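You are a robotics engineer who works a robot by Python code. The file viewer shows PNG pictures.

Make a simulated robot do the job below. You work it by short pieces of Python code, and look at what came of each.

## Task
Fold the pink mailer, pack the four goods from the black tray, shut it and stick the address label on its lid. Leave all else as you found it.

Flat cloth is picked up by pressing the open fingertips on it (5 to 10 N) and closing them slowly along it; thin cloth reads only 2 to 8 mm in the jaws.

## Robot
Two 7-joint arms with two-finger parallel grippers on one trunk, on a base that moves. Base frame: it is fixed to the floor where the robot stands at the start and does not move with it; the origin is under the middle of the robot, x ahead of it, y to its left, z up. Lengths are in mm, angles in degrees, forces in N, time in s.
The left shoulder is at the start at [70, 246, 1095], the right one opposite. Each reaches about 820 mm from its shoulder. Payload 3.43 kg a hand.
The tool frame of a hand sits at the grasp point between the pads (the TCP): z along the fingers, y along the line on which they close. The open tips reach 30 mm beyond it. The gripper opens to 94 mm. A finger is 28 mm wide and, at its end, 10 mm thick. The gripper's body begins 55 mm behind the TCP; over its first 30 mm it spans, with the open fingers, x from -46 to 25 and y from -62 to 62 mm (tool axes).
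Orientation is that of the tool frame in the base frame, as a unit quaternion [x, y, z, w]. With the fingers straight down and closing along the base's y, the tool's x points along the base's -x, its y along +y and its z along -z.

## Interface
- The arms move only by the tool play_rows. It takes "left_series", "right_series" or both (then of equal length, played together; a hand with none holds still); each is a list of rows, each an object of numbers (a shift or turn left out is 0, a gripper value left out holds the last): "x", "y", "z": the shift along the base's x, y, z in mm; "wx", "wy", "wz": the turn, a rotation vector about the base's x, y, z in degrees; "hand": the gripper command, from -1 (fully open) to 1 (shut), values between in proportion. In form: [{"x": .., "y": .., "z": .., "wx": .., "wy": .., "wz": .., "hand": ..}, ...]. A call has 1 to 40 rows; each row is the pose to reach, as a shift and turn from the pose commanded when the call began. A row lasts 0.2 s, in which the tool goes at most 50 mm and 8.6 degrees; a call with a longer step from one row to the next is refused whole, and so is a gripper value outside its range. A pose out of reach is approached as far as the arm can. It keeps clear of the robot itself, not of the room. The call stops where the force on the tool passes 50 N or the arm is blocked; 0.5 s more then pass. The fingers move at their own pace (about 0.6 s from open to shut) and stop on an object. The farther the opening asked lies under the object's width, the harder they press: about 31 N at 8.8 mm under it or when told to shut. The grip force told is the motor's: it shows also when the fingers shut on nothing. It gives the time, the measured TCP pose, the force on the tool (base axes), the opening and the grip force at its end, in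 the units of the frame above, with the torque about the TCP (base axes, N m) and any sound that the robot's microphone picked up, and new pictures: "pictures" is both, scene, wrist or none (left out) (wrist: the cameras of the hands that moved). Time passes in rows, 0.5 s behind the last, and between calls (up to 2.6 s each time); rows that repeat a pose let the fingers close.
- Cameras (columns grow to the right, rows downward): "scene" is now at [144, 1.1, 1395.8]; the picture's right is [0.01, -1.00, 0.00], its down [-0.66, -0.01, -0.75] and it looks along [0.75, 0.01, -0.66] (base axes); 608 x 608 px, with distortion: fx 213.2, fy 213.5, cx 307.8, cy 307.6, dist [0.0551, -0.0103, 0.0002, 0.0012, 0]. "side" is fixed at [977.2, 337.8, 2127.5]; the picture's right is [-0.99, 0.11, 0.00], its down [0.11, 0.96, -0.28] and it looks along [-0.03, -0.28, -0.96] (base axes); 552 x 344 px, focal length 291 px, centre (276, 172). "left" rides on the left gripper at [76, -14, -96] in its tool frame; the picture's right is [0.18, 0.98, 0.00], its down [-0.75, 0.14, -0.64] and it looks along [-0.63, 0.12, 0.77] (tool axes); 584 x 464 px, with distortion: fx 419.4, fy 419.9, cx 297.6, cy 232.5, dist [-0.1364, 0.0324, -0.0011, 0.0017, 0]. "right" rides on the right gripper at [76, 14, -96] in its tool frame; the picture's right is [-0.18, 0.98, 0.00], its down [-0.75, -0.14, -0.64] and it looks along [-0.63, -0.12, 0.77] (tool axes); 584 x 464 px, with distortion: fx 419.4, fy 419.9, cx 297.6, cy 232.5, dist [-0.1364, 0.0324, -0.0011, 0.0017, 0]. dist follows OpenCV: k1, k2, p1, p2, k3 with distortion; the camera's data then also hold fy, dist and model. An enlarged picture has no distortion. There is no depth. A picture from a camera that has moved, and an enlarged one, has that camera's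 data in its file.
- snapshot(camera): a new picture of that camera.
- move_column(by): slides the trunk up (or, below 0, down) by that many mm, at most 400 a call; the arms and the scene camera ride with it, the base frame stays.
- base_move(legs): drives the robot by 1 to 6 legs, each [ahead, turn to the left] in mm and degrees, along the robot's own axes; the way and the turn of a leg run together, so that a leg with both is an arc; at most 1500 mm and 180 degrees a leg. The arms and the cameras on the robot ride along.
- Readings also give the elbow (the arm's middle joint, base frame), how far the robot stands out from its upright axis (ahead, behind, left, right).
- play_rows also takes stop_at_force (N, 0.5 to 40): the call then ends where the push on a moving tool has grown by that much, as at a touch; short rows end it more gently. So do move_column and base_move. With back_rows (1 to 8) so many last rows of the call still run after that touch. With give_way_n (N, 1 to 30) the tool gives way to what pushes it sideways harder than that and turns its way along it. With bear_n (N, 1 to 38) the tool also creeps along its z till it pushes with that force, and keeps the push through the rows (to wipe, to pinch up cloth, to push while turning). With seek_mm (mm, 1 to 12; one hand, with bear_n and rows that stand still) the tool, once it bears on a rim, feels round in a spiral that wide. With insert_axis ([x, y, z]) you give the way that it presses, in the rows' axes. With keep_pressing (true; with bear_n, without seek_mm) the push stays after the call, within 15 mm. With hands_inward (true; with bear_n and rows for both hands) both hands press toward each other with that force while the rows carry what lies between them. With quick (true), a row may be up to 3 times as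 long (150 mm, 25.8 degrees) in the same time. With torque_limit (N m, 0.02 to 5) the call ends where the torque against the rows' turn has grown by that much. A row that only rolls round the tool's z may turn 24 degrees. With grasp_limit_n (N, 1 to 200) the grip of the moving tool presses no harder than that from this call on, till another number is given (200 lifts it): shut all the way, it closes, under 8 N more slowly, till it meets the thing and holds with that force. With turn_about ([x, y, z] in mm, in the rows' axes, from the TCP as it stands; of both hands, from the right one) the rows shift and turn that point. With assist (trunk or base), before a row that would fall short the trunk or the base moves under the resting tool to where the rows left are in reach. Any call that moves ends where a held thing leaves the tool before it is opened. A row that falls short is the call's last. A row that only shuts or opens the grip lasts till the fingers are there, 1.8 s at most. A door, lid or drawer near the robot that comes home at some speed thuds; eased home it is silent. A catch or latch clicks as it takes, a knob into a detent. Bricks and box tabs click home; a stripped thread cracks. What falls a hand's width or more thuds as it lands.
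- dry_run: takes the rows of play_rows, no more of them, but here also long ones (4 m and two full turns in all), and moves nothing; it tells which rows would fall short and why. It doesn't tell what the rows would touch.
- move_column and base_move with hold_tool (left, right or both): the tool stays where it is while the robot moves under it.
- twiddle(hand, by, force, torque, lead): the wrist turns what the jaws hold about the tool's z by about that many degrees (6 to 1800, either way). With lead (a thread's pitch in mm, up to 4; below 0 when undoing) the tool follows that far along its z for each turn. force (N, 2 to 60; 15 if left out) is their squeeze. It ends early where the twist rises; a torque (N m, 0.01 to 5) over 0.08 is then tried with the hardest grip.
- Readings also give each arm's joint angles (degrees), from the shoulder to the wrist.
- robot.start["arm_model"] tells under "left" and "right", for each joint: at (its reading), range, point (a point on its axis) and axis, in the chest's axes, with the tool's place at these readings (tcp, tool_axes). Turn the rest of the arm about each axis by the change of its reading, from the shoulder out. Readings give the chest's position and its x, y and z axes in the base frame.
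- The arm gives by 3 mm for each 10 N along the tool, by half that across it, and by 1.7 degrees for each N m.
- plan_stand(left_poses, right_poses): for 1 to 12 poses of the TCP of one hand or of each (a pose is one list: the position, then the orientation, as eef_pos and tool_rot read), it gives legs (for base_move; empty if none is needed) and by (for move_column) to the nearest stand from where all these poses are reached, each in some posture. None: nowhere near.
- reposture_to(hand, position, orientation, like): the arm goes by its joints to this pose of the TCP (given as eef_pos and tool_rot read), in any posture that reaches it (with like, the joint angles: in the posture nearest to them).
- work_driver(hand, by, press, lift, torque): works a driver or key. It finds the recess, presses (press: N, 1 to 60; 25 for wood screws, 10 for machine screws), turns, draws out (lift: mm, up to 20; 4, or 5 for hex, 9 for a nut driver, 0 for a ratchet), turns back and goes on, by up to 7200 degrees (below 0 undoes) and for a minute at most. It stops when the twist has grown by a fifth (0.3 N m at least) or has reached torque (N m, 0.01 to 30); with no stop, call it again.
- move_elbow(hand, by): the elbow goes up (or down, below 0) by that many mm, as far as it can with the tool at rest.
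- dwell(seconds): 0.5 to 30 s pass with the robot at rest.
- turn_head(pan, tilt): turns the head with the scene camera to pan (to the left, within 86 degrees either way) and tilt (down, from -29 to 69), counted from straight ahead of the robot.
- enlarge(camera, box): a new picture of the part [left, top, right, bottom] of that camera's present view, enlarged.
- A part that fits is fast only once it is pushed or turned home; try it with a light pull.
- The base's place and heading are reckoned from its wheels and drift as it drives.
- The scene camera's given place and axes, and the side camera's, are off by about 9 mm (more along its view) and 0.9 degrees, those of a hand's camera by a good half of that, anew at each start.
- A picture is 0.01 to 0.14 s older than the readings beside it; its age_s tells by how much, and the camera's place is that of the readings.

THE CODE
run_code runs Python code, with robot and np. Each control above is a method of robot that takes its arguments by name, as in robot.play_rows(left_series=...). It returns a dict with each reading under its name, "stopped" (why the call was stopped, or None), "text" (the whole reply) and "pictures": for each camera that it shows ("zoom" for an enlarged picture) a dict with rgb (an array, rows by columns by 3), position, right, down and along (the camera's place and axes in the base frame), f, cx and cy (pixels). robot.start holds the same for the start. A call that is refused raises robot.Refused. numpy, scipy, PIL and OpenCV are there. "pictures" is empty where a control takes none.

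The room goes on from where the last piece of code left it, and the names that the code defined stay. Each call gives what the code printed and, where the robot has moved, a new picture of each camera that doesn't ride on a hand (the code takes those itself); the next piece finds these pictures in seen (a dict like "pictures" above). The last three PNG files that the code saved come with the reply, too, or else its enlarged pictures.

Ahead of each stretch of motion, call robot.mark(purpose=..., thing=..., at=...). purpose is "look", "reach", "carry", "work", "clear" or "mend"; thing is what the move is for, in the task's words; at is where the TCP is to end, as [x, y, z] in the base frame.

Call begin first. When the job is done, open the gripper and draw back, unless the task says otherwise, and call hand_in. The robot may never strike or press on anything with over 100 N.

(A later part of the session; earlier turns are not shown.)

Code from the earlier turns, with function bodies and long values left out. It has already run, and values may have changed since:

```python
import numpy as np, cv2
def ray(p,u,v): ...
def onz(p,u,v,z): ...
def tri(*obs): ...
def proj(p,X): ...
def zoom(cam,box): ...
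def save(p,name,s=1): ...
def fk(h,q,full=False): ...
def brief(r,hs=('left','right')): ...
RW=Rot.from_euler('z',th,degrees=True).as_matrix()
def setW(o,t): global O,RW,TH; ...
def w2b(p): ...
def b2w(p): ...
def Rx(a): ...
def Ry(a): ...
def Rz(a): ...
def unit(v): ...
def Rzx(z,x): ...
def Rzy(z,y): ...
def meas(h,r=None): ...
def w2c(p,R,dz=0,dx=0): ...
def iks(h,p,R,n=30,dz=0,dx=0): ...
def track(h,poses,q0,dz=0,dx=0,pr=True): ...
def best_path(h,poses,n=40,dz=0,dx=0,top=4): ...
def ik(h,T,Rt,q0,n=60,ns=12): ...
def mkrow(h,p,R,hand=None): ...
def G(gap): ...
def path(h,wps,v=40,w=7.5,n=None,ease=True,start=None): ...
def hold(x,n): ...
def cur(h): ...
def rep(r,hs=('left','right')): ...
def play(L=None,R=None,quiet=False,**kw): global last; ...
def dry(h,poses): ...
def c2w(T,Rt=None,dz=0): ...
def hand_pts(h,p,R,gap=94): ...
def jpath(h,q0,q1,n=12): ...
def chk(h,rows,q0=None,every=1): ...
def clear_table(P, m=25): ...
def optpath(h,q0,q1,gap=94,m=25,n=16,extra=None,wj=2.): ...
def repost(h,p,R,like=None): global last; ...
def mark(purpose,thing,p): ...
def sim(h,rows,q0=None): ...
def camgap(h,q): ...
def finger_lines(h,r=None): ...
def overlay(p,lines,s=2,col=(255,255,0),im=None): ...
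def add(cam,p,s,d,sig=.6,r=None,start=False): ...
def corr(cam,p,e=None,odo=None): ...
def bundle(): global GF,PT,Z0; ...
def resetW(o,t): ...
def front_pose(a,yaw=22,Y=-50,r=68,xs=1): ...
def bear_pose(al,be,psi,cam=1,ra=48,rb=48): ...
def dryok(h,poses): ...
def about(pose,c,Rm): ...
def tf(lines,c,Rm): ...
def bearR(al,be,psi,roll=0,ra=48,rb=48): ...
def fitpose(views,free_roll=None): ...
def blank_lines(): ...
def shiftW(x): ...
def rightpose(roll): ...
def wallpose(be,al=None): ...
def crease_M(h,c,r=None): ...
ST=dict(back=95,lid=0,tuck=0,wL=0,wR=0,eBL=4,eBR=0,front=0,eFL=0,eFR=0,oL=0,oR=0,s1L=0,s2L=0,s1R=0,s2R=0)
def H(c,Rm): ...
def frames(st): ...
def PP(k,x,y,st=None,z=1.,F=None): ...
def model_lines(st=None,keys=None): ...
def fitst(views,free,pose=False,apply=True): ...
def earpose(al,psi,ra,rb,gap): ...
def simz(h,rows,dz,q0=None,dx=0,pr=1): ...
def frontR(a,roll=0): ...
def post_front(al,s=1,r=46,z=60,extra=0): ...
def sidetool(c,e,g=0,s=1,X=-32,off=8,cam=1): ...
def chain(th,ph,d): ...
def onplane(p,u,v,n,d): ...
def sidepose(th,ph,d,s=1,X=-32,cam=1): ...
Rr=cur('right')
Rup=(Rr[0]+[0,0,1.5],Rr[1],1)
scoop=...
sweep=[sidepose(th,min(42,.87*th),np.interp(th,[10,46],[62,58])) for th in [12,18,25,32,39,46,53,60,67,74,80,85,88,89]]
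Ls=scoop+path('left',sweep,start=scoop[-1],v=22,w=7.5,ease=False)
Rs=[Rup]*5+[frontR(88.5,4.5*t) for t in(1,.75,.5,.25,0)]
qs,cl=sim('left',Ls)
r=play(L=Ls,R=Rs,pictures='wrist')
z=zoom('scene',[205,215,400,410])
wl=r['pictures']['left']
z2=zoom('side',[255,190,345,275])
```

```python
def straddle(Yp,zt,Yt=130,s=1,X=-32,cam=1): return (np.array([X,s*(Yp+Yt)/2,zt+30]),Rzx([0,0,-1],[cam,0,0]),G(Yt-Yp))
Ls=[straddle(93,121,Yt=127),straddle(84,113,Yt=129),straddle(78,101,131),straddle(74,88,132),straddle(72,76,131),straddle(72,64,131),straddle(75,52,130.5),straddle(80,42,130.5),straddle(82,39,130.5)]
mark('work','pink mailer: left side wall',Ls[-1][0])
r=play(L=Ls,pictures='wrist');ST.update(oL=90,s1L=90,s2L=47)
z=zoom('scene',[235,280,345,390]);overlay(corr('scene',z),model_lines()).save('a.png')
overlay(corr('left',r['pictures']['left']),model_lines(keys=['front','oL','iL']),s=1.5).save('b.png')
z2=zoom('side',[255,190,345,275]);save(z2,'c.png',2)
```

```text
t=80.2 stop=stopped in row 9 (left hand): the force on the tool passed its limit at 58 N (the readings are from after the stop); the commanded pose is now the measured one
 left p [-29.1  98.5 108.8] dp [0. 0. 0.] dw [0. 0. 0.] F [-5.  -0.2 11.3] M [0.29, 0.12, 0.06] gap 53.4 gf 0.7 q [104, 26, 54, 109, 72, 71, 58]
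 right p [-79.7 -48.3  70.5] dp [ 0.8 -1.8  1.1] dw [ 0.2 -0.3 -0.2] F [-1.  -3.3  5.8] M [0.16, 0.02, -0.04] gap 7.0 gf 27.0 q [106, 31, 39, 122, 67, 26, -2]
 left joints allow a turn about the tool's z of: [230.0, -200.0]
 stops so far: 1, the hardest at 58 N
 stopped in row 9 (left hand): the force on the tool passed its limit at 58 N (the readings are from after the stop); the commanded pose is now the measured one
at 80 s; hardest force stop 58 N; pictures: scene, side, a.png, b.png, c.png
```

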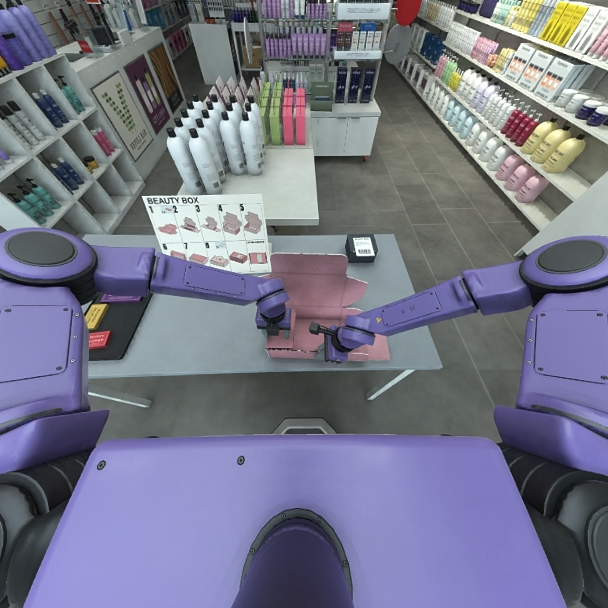

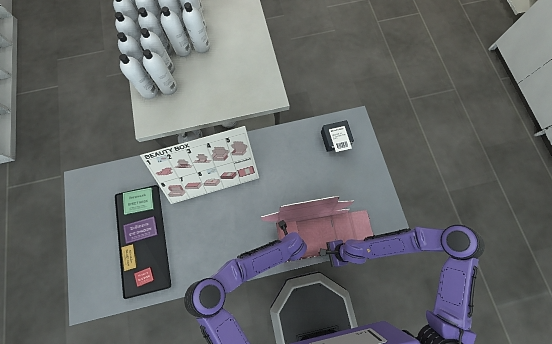

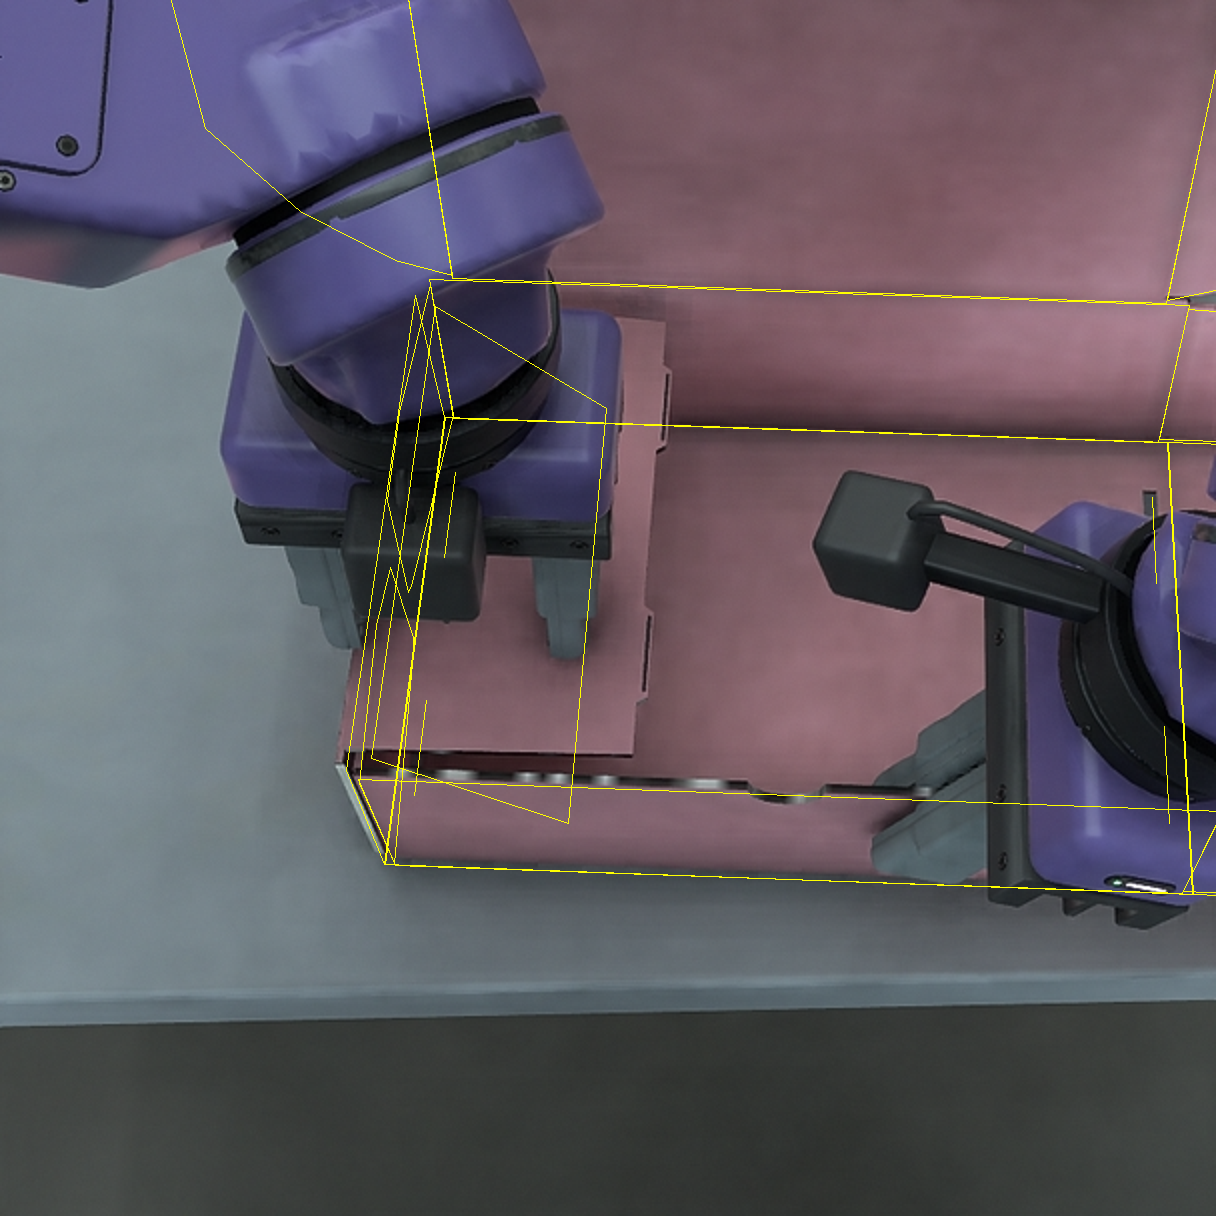

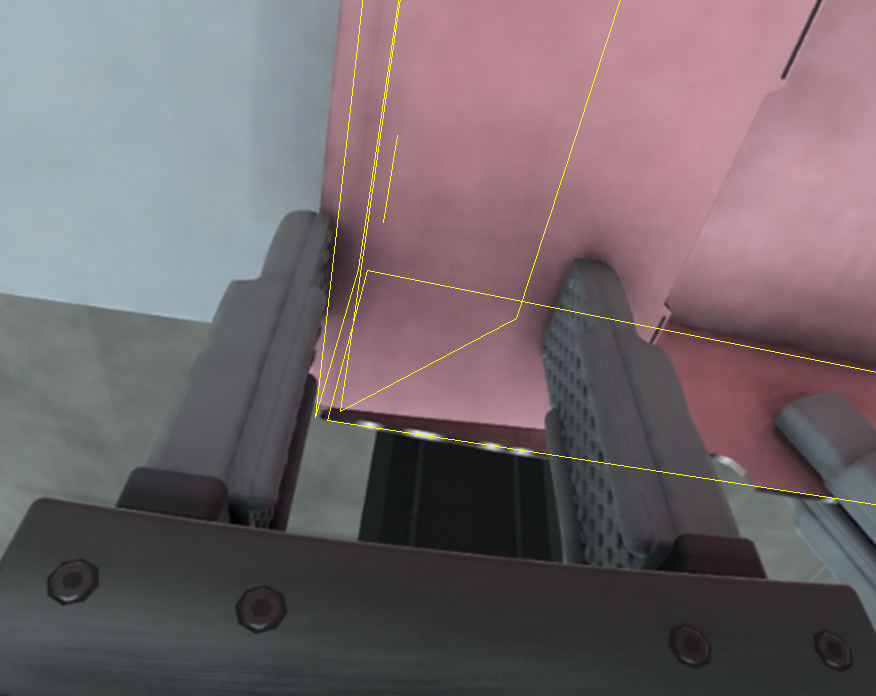

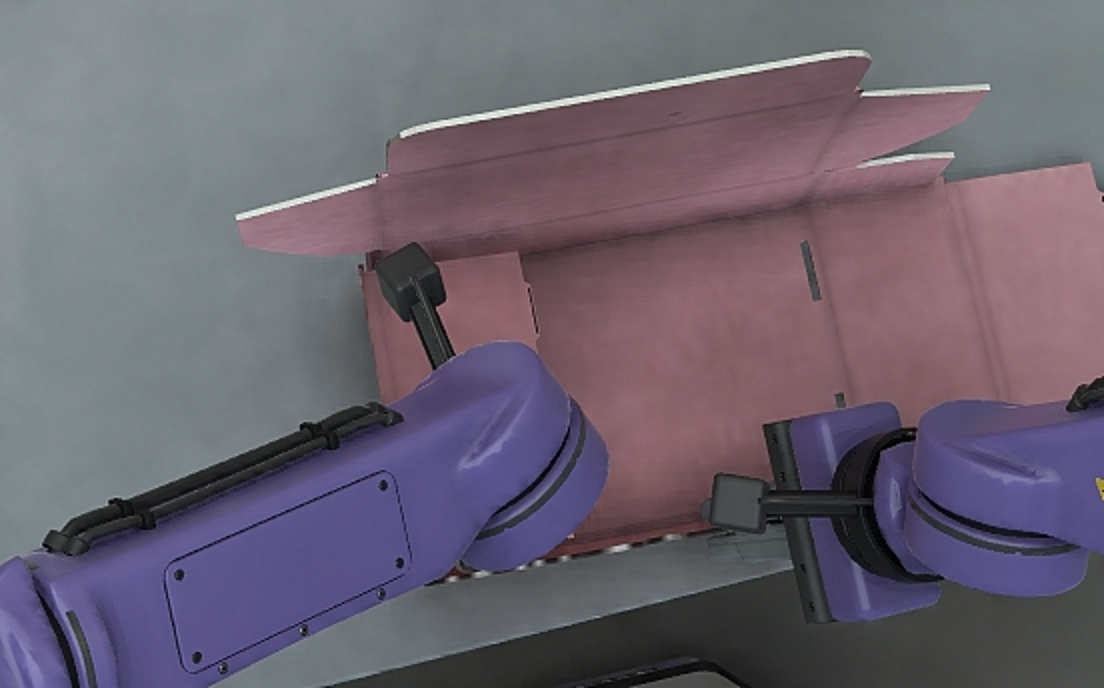

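```python
mark('mend','pink mailer: left side wall',straddle(80,42,133)[0])
p,R,_=cur('left')
r=play(L=[(p+[0,0,6],R,G(54)),straddle(72,87,134),straddle(72,87,139),straddle(72,85,139)],quiet=True)
r=play(L=[straddle(72,76,138),straddle(72,66,137),straddle(75,54,134),straddle(80,43,132)],stop_at_force=18,pictures='wrist')
z=zoom('scene',[235,280,345,390]);overlay(corr('scene',z),model_lines()).save('a.png')
overlay(corr('left',r['pictures']['left']),model_lines(keys=['front','oL','iL']),s=1.5).save('b.png')
```

```text
t=82.9 stop=stopped in row 2 (left hand): the force on the tool changed by as much as was asked; the commanded pose now lies on the row's line, as far along as the tool got
 left p [-31.7 103.5 110.8] dp [0. 0. 0.] dw [0. 0. 0.] F [-0.2  1.1  5.3] M [0.17, 0.04, -0.02] gap 65.6 gf 0.0 q [103, 30, 54, 112, 72, 68, 58]
 right p [-79.2 -48.   70.5] dp [ 1.3 -1.5  1.1] dw [ 0.1 -0.4  0. ] F [ 0.1  0.7 -1.1] M [0.04, -0.01, 0.02] gap 7.0 gf 26.6 q [105, 31, 39, 122, 67, 26, -2]
 left joints allow a turn about the tool's z of: [230.0, -200.0]
 stops so far: 1, the hardest at 58 N
 stopped in row 2 (left hand): the force on the tool changed by as much as was asked; the commanded pose now lies on the row's line, as far along as the tool got
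at 83 s; pictures: scene, side, a.png, b.png
```

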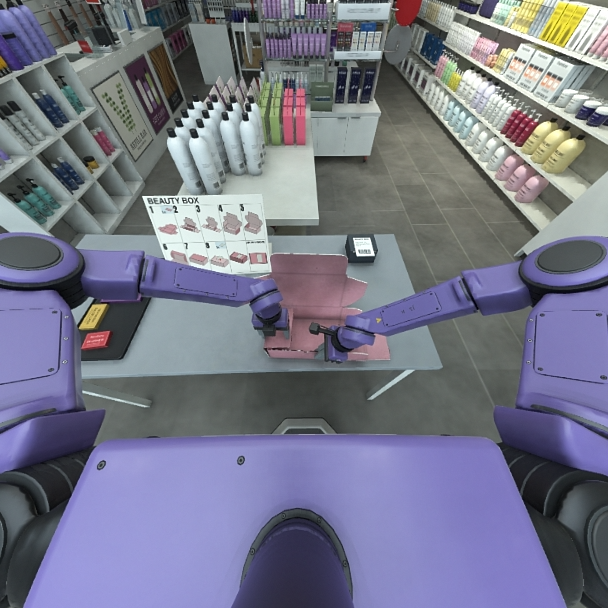

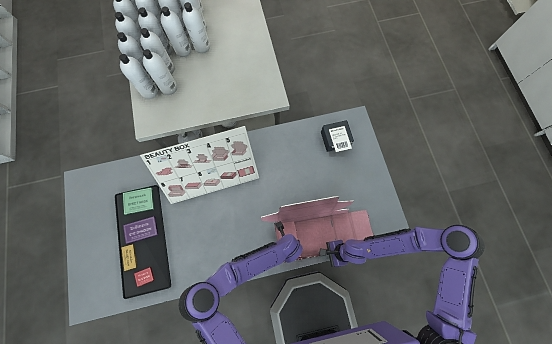

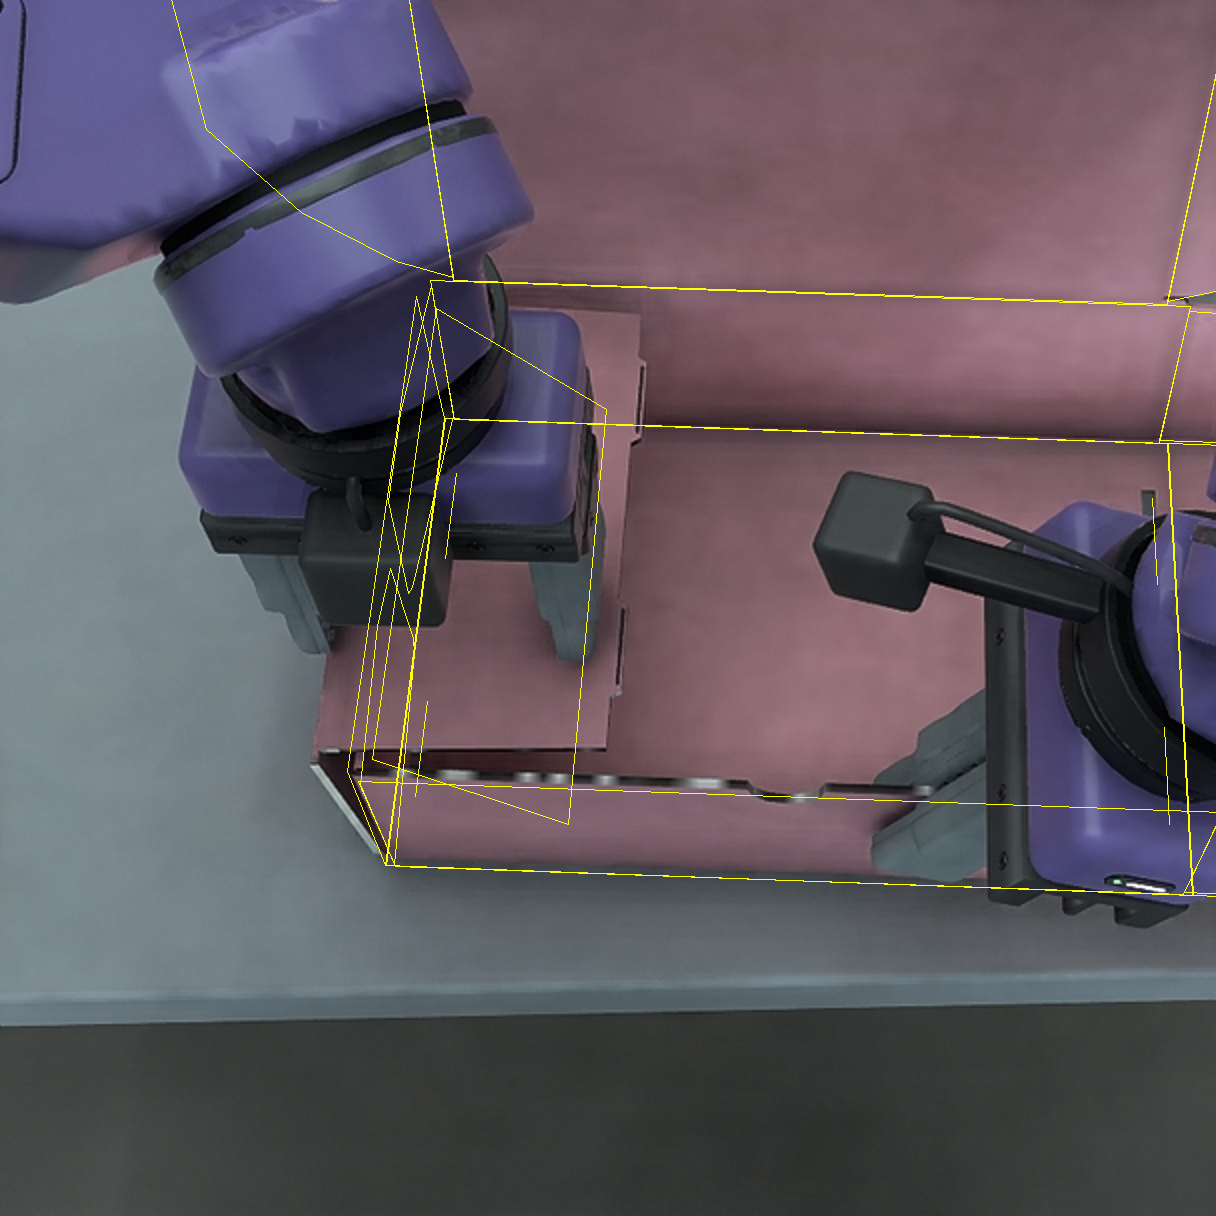

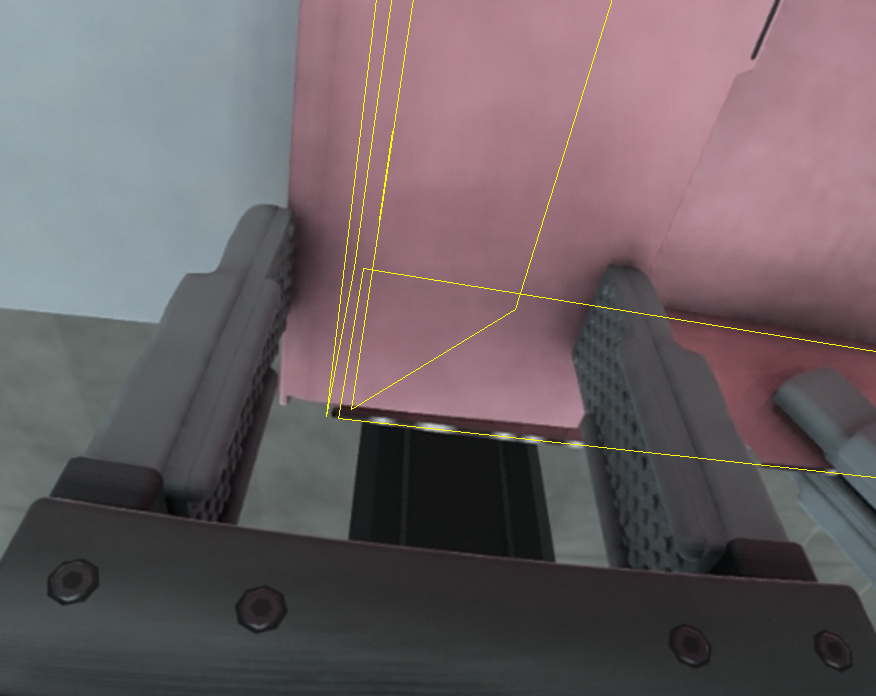

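```python
a=straddle(71,84,136);b=straddle(72,84,146);c=straddle(72,83,155)
r=play(L=[(a[0],a[1],G(70)),(a[0]+[0,1,0],a[1],G(78)),(b[0],b[1],G(83)),c,c],pictures='wrist')
z=zoom('scene',[235,280,345,390]);overlay(corr('scene',z),model_lines()+finger_lines('left')).save('a.png')
overlay(corr('left',r['pictures']['left']),model_lines(keys=['front','oL']),s=1.5).save('b.png')
```

```text
t=84.2 stop=None
 left p [-32.1 114.8 111.7] dp [-0.1  1.3 -1.3] dw [-0.6  0.1 -0.2] F [-0.2 -1.1  1.8] M [-0.13, -0.04, 0.0] gap 83.2 gf 0.7 q [104, 31, 54, 112, 72, 69, 56]
 right p [-78.3 -47.3  70.3] dp [ 2.2 -0.8  0.9] dw [ 0.1 -0.4  0. ] F [-0.7  1.2 -1. ] M [0.02, -0.03, 0.02] gap 7.0 gf 26.6 q [105, 31, 39, 121, 66, 26, -2]
 left joints allow a turn about the tool's z of: [230.0, -200.0]
 stops so far: 1, the hardest at 58 N
at 84 s; pictures: scene, side, a.png, b.png
```

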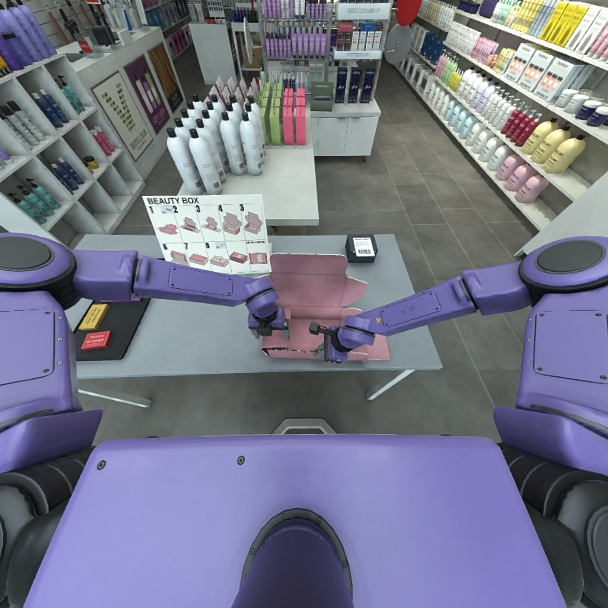

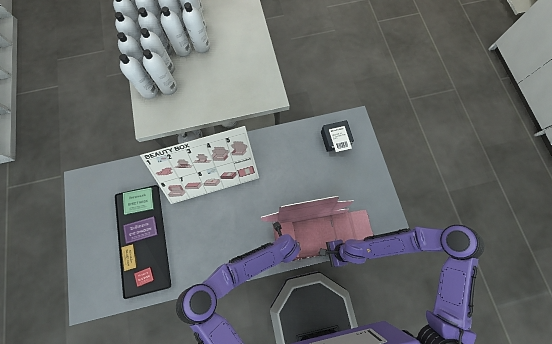

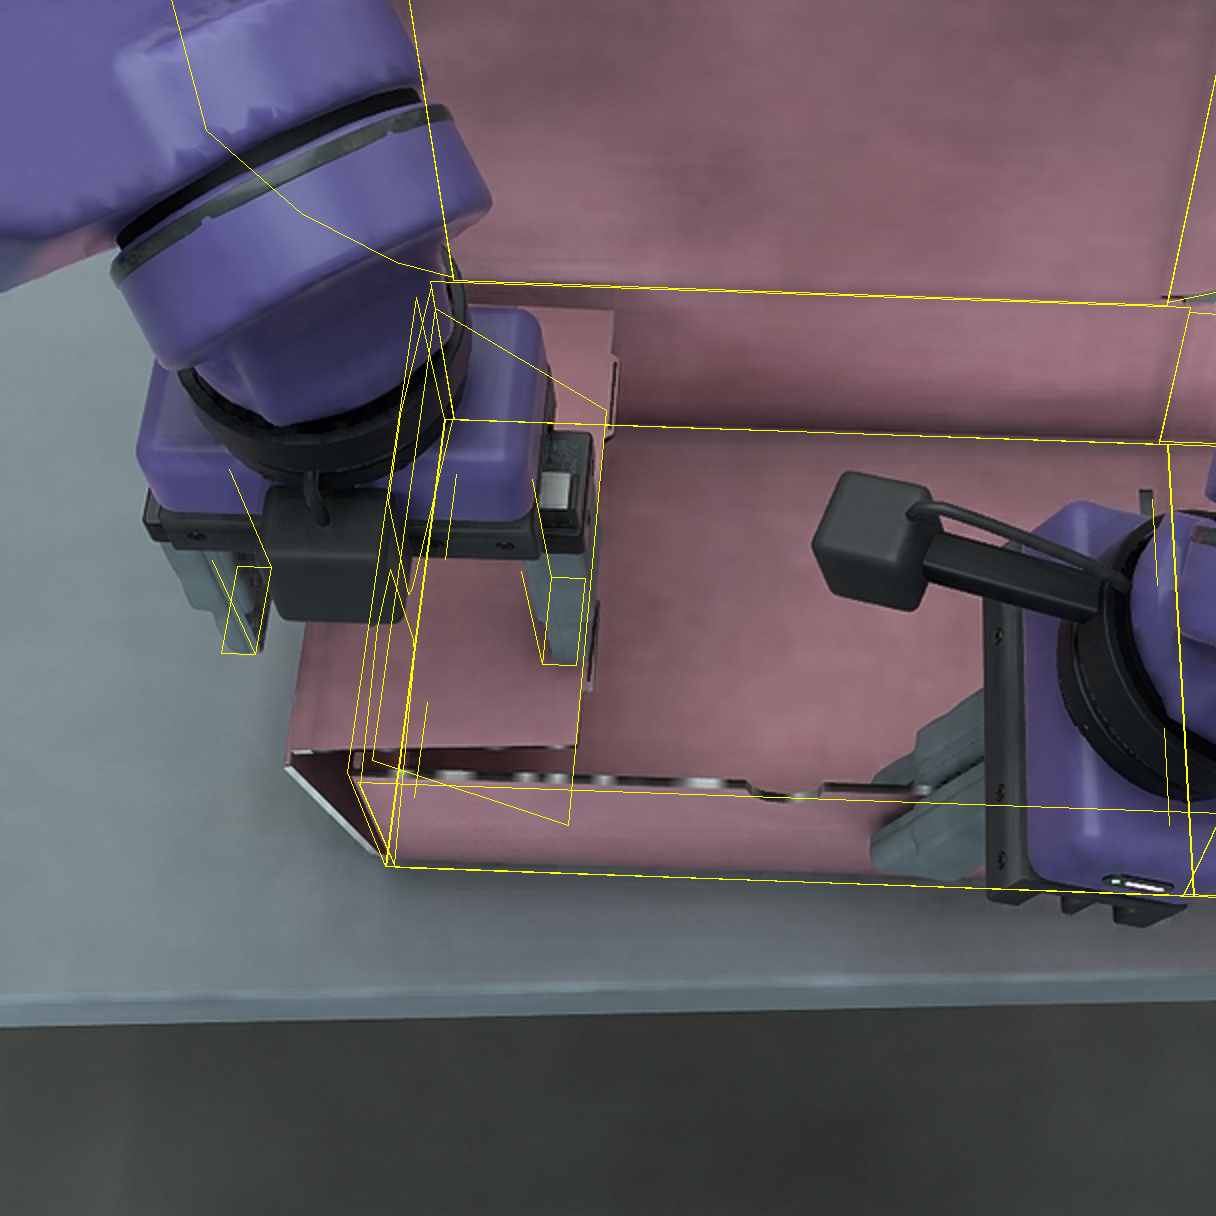

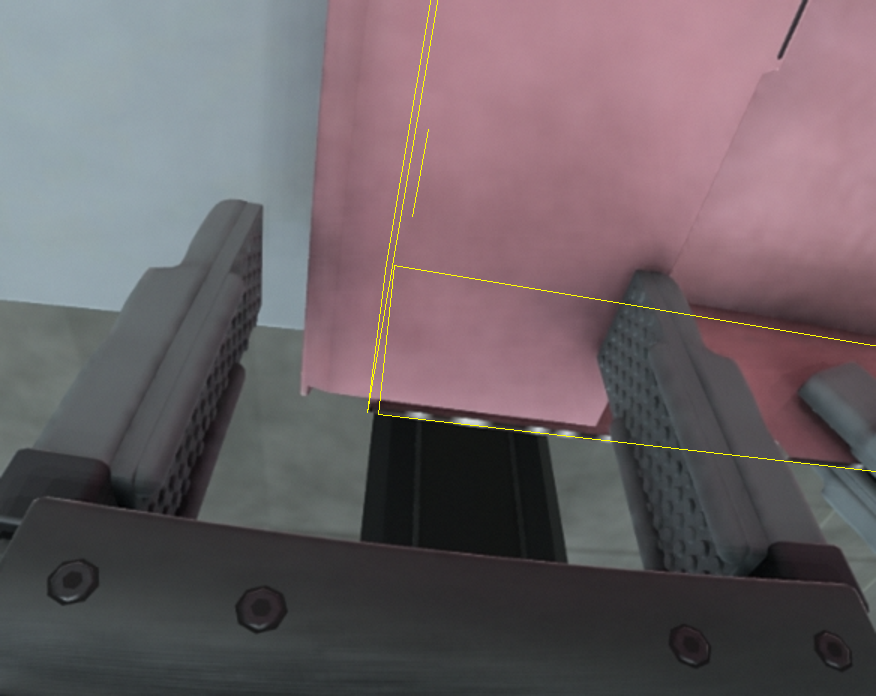

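```python
def two(a,b,s=1,X=-32,cam=1,dY=0):
    a=np.array(a,float);b=np.array(b,float);d=b-a;g=np.linalg.norm(d);u=d/g;zt=np.array([0,s*u[1],-u[0]]);m=(a+b)/2
    return (np.array([X,s*(m[0]+dY),m[1]])-30*zt,Rzx(zt,[cam,0,0]),G(g))
seq=[((71,82.5),(154,75)),((70,82),(150,68)),((68,82),(140,68)),((67,82),(131,69)),((68,79),(128,66)),((70,68),(128.5,58)),((73,54),(129,48)),((80,42),(129.5,40)),((85,35),(130,35))]
Ls=[two(a,b,dY=1) for a,b in seq]
mark('work','pink mailer: left side wall',Ls[-1][0])
r=play(L=Ls,stop_at_force=18,pictures='wrist');ST.update(s2L=53)
z=zoom('scene',[235,280,345,390]);overlay(corr('scene',z),model_lines()).save('a.png')
overlay(corr('left',r['pictures']['left']),model_lines(keys=['front','oL','iL']),s=1.5).save('b.png')
z2=zoom('side',[255,190,345,275]);save(z2,'c.png',2)
```

```text
t=87.4 stop=None
 left p [-32.7 110.3  63.2] dp [-0.7  1.8 -1.8] dw [-0.6 -0.1 -0. ] F [-0.4 -0.7  3.3] M [-0.09, -0.01, 0.03] gap 45.3 gf 0.6 q [98, 28, 52, 108, 69, 64, 59]
 right p [-78.4 -47.4  70.3] dp [ 2.1 -0.9  0.9] dw [ 0.1 -0.4  0.1] F [ 0.8  0.7 -0.6] M [0.04, -0.1, 0.02] gap 7.0 gf 26.8 q [105, 31, 39, 121, 67, 25, -2]
 left joints allow a turn about the tool's z of: [230.0, -190.0]
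 stops so far: 1, the hardest at 58 N
at 87 s; pictures: scene, side, a.png, b.png, c.png
```

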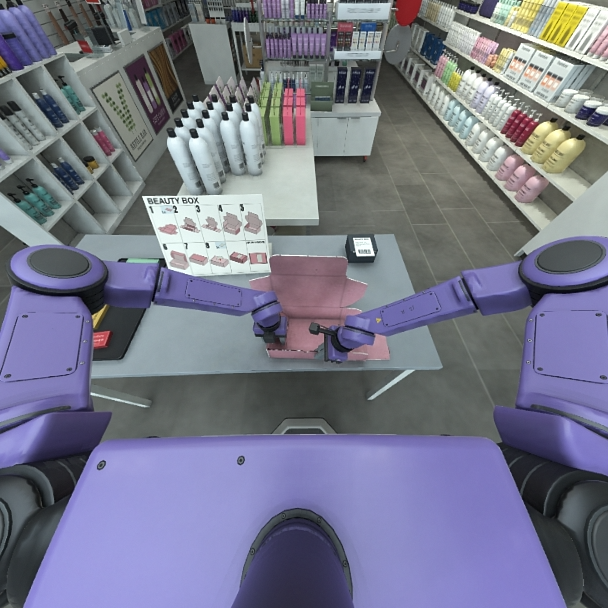

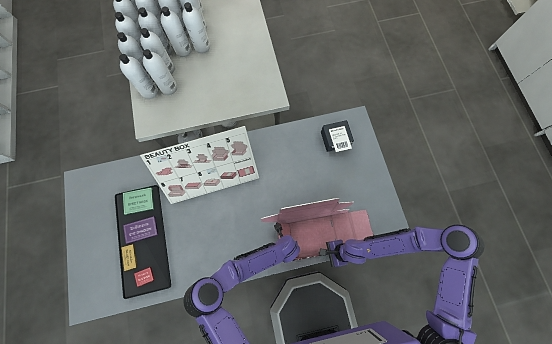

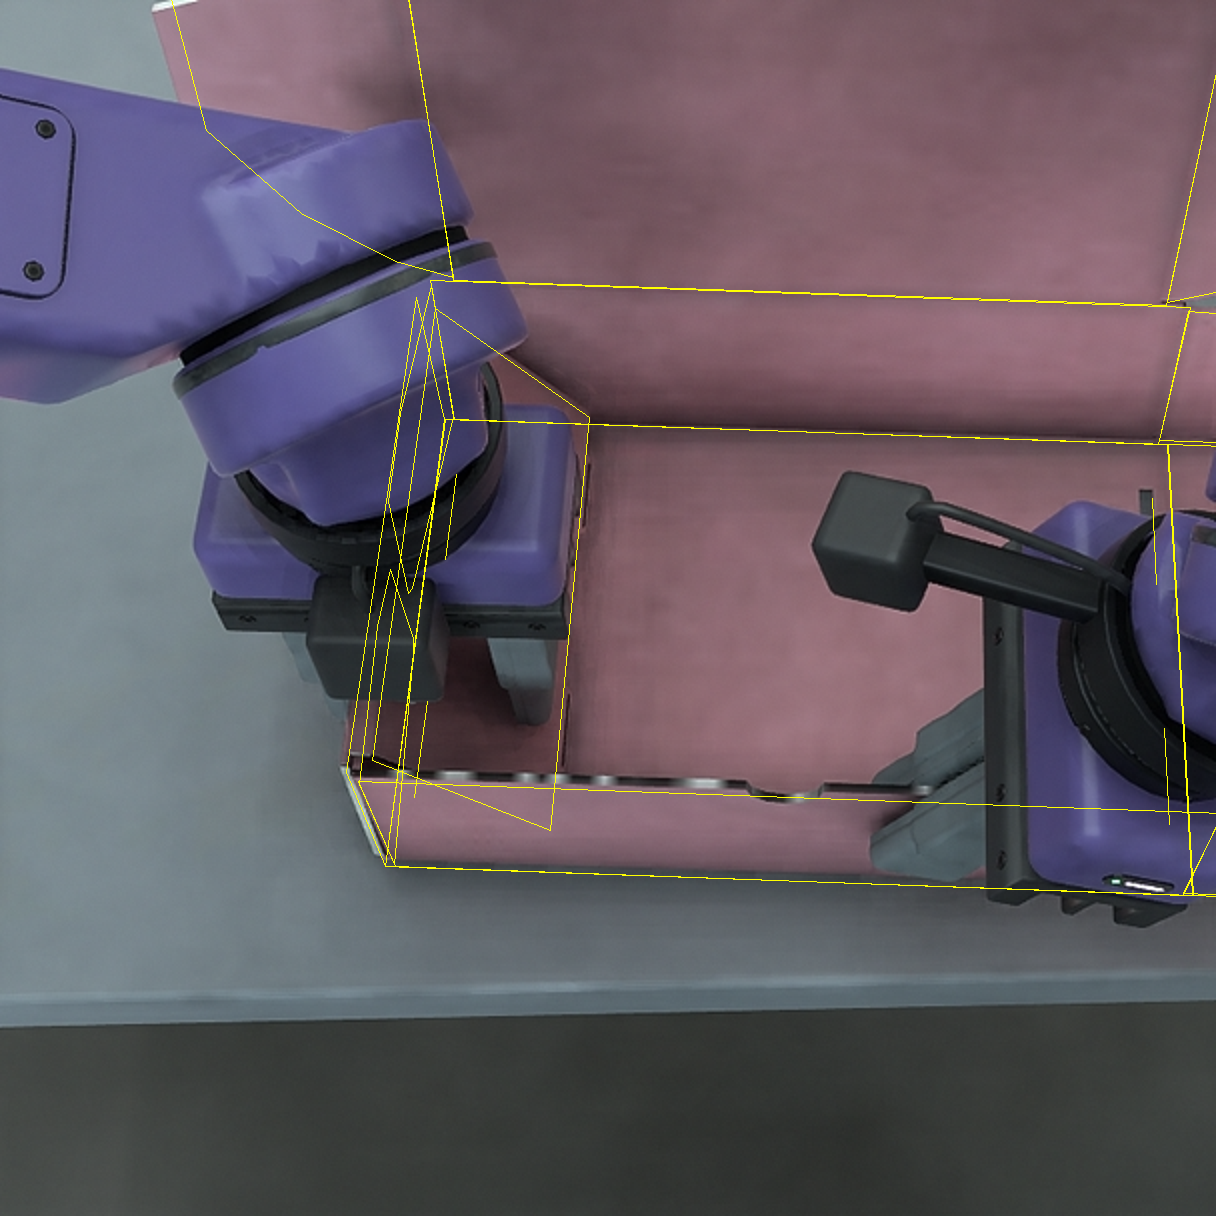

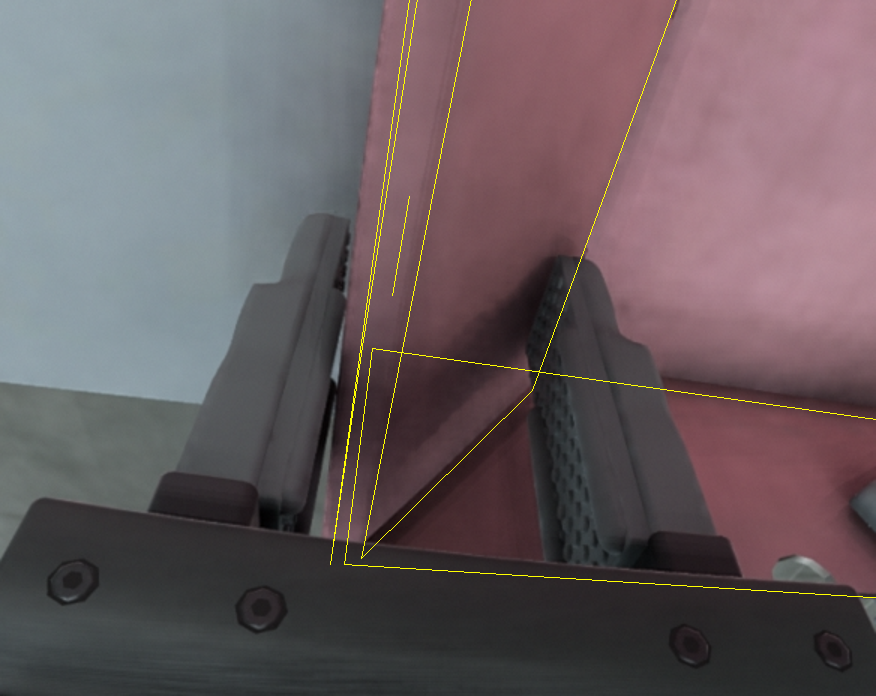

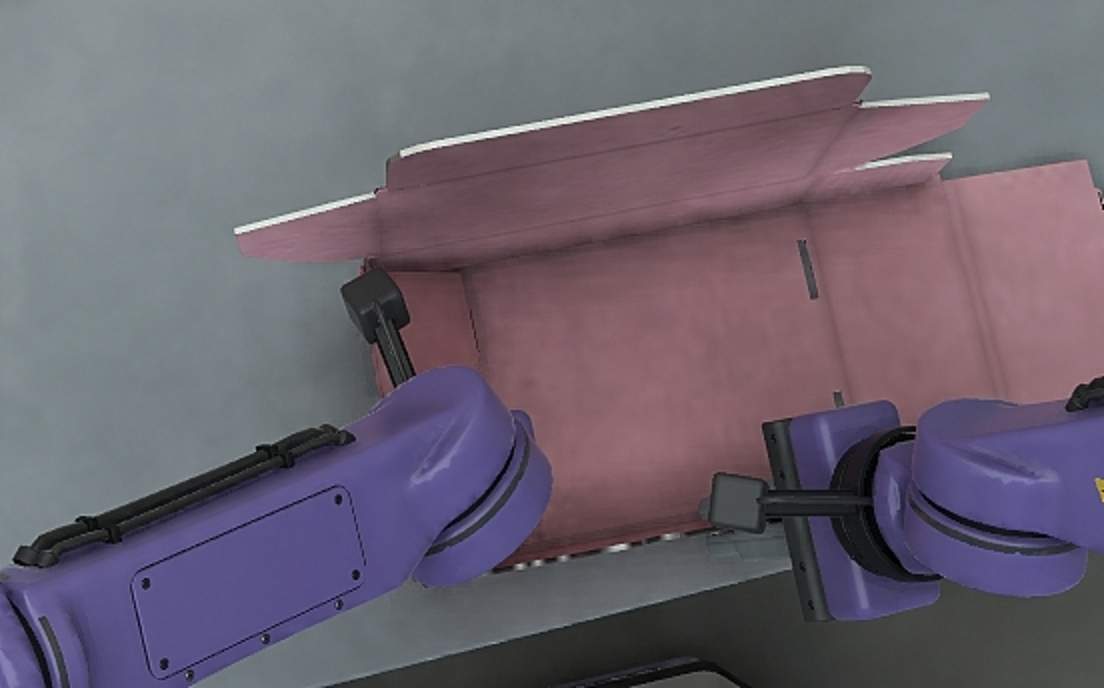

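```python
seq=[((91,28),(130,28)),((98,21),(130,21)),((105,19),(130,19)),((111,19),(130,19)),((114,19),(129,19))]
Ls=[two(a,b,dY=.5) for a,b in seq];Ls+=[(Ls[-1][0],Ls[-1][1],G(6)),(Ls[-1][0],Ls[-1][1],1)]
r=play(L=Ls,stop_at_force=22,pictures='wrist');ST.update(s2L=90)
z=zoom('scene',[235,280,345,390]);save(z,'a.png',2)
overlay(corr('left',r['pictures']['left']),model_lines(keys=['front','oL','iL']),s=1.5).save('b.png')
z2=zoom('side',[265,215,315,270]);save(z2,'c.png',2)
```

```text
t=89.5 stop=stopped in row 7 (left hand): the force on the tool changed by as much as was asked; the commanded pose now lies on the row's line, as far along as the tool got
 left p [-30.9 120.7  56. ] dp [0. 0. 0.] dw [0. 0. 0.] F [-0.3  3.9  3.6] M [-0.84, -0.14, -0.08] gap 19.7 gf 29.8 q [96, 32, 52, 108, 69, 60, 58]
 right p [-78.9 -47.7  70.3] dp [ 1.6 -1.1  0.9] dw [ 0.1 -0.5 -0.1] F [-1.5 -1.7  1.1] M [-0.23, 0.0, -0.08] gap 7.0 gf 27.0 q [105, 31, 39, 122, 66, 26, -1]
 left joints allow a turn about the tool's z of: [230.0, -190.0]
 stops so far: 1, the hardest at 58 N
 stopped in row 7 (left hand): the force on the tool changed by as much as was asked; the commanded pose now lies on the row's line, as far along as the tool got
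at 90 s; pictures: scene, side, a.png, b.png, c.png
```

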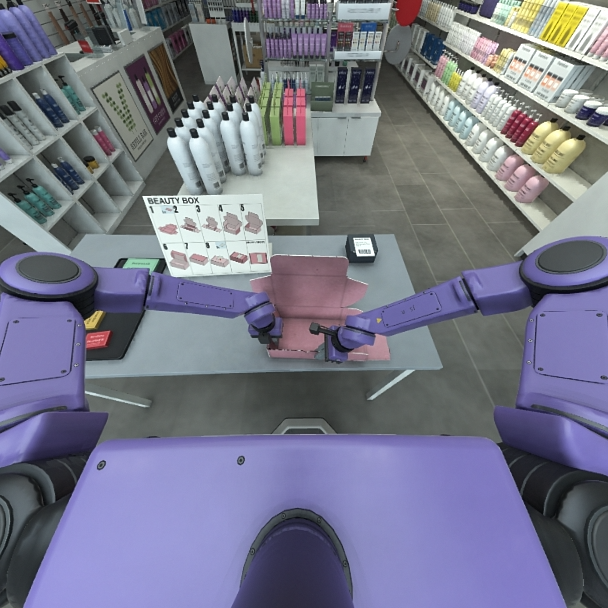

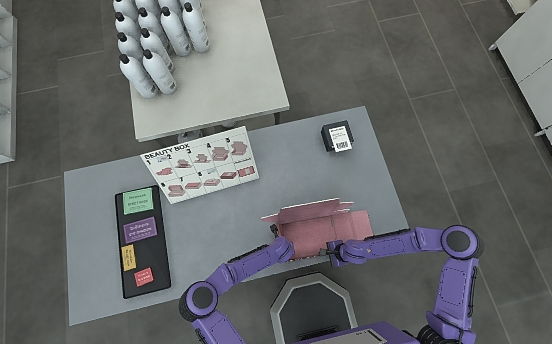

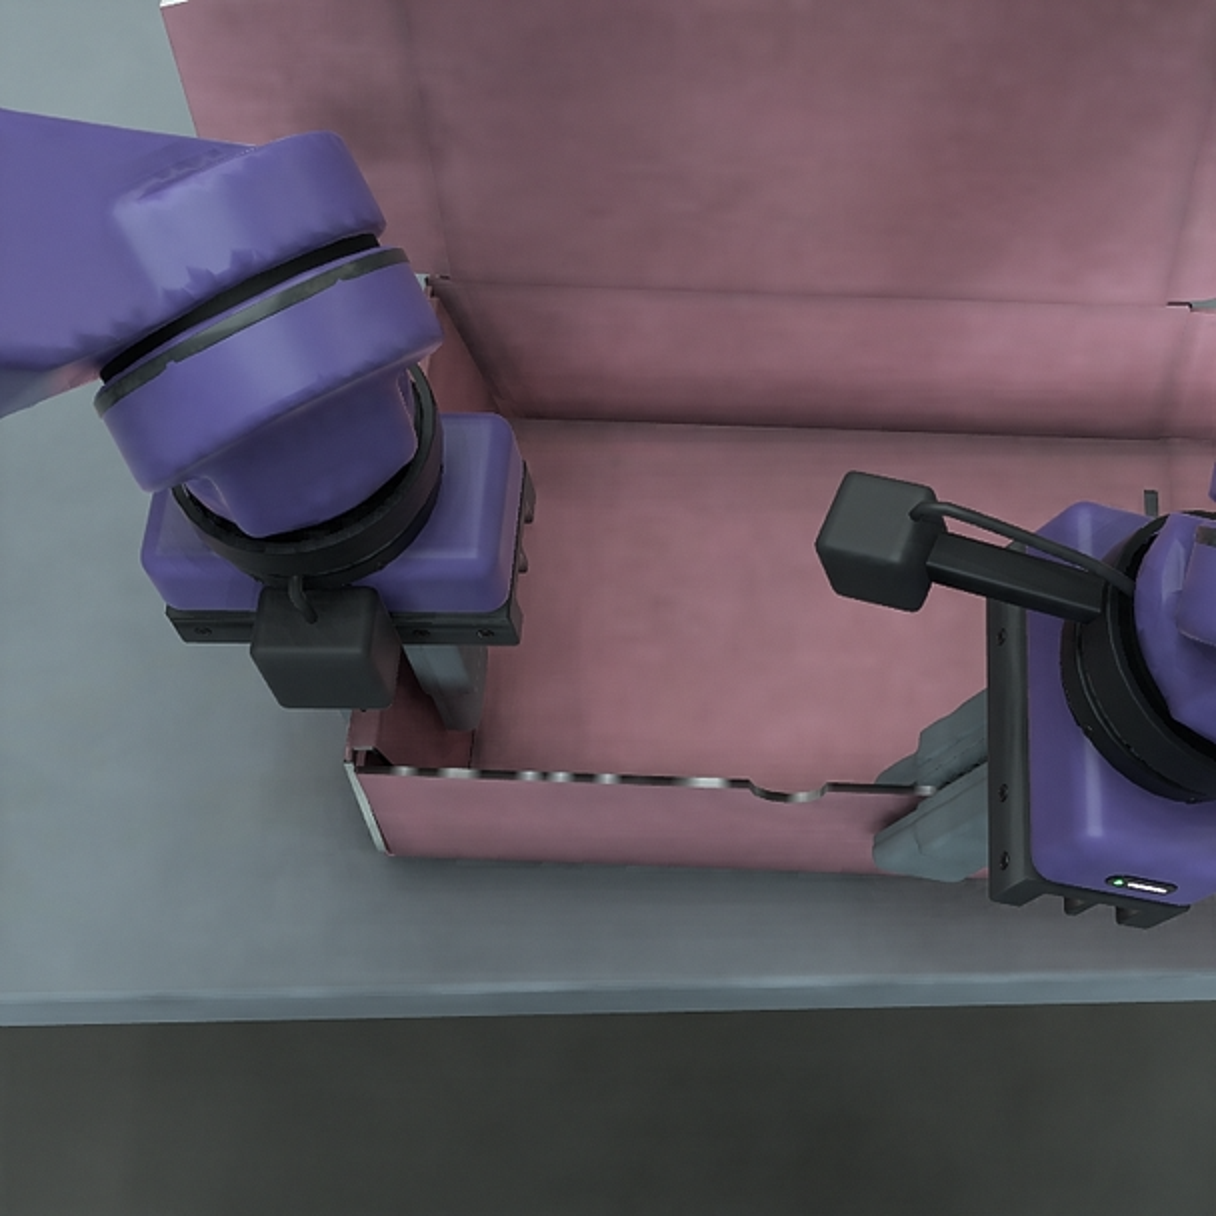

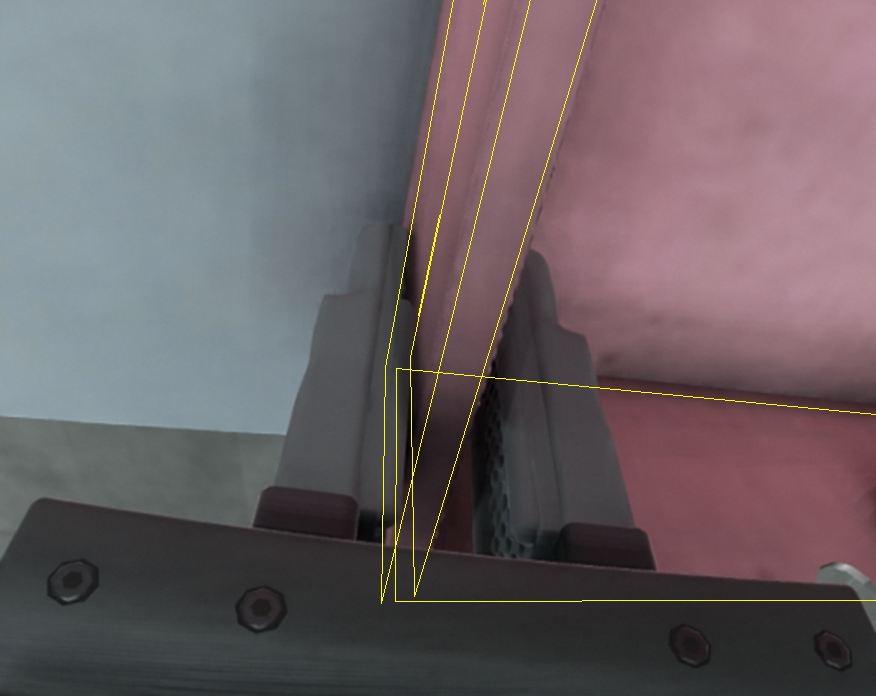

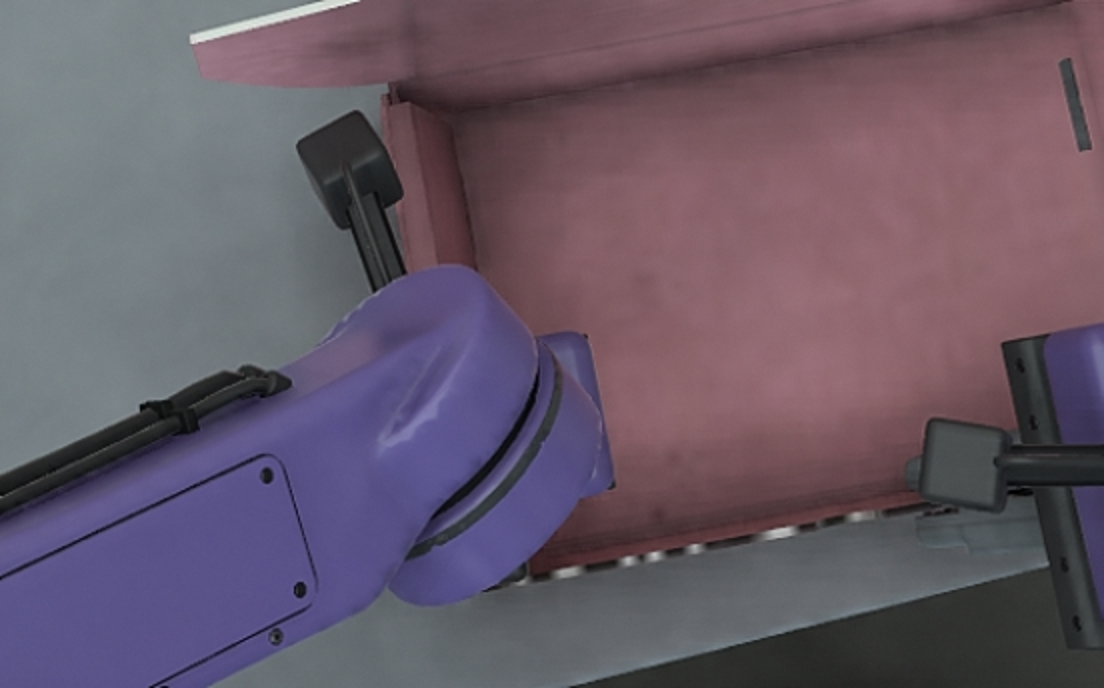

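```python
za=zoom('scene',[258,330,290,362]);save(za,'a.png',1.6)
zb=zoom('left',[220,0,460,240]);save(zb,'b.png',1.6)
zc_=zoom('side',[274,220,298,244]);save(zc_,'c.png',2)
print(r['text'][-400:])
```

```text
3.0]
stands out: [524.0, 272.0, 454.0, 456.0]
chest position: [788.7, 717.0, 1230.1]
chest axes: [[0.1229, -0.9924, 0.0003], [0.9924, 0.1229, -0.0004], [0.0004, 0.0003, 1.0]]
head pan, tilt: [0.1, 57.9]
stops so far: 1, the hardest at 58 N
stopped in row 7 (left hand): the force on the tool changed by as much as was asked; the commanded pose now lies on the row's line, as far along as the tool got
at 90 s; pictures: a.png, b.png, c.png
```

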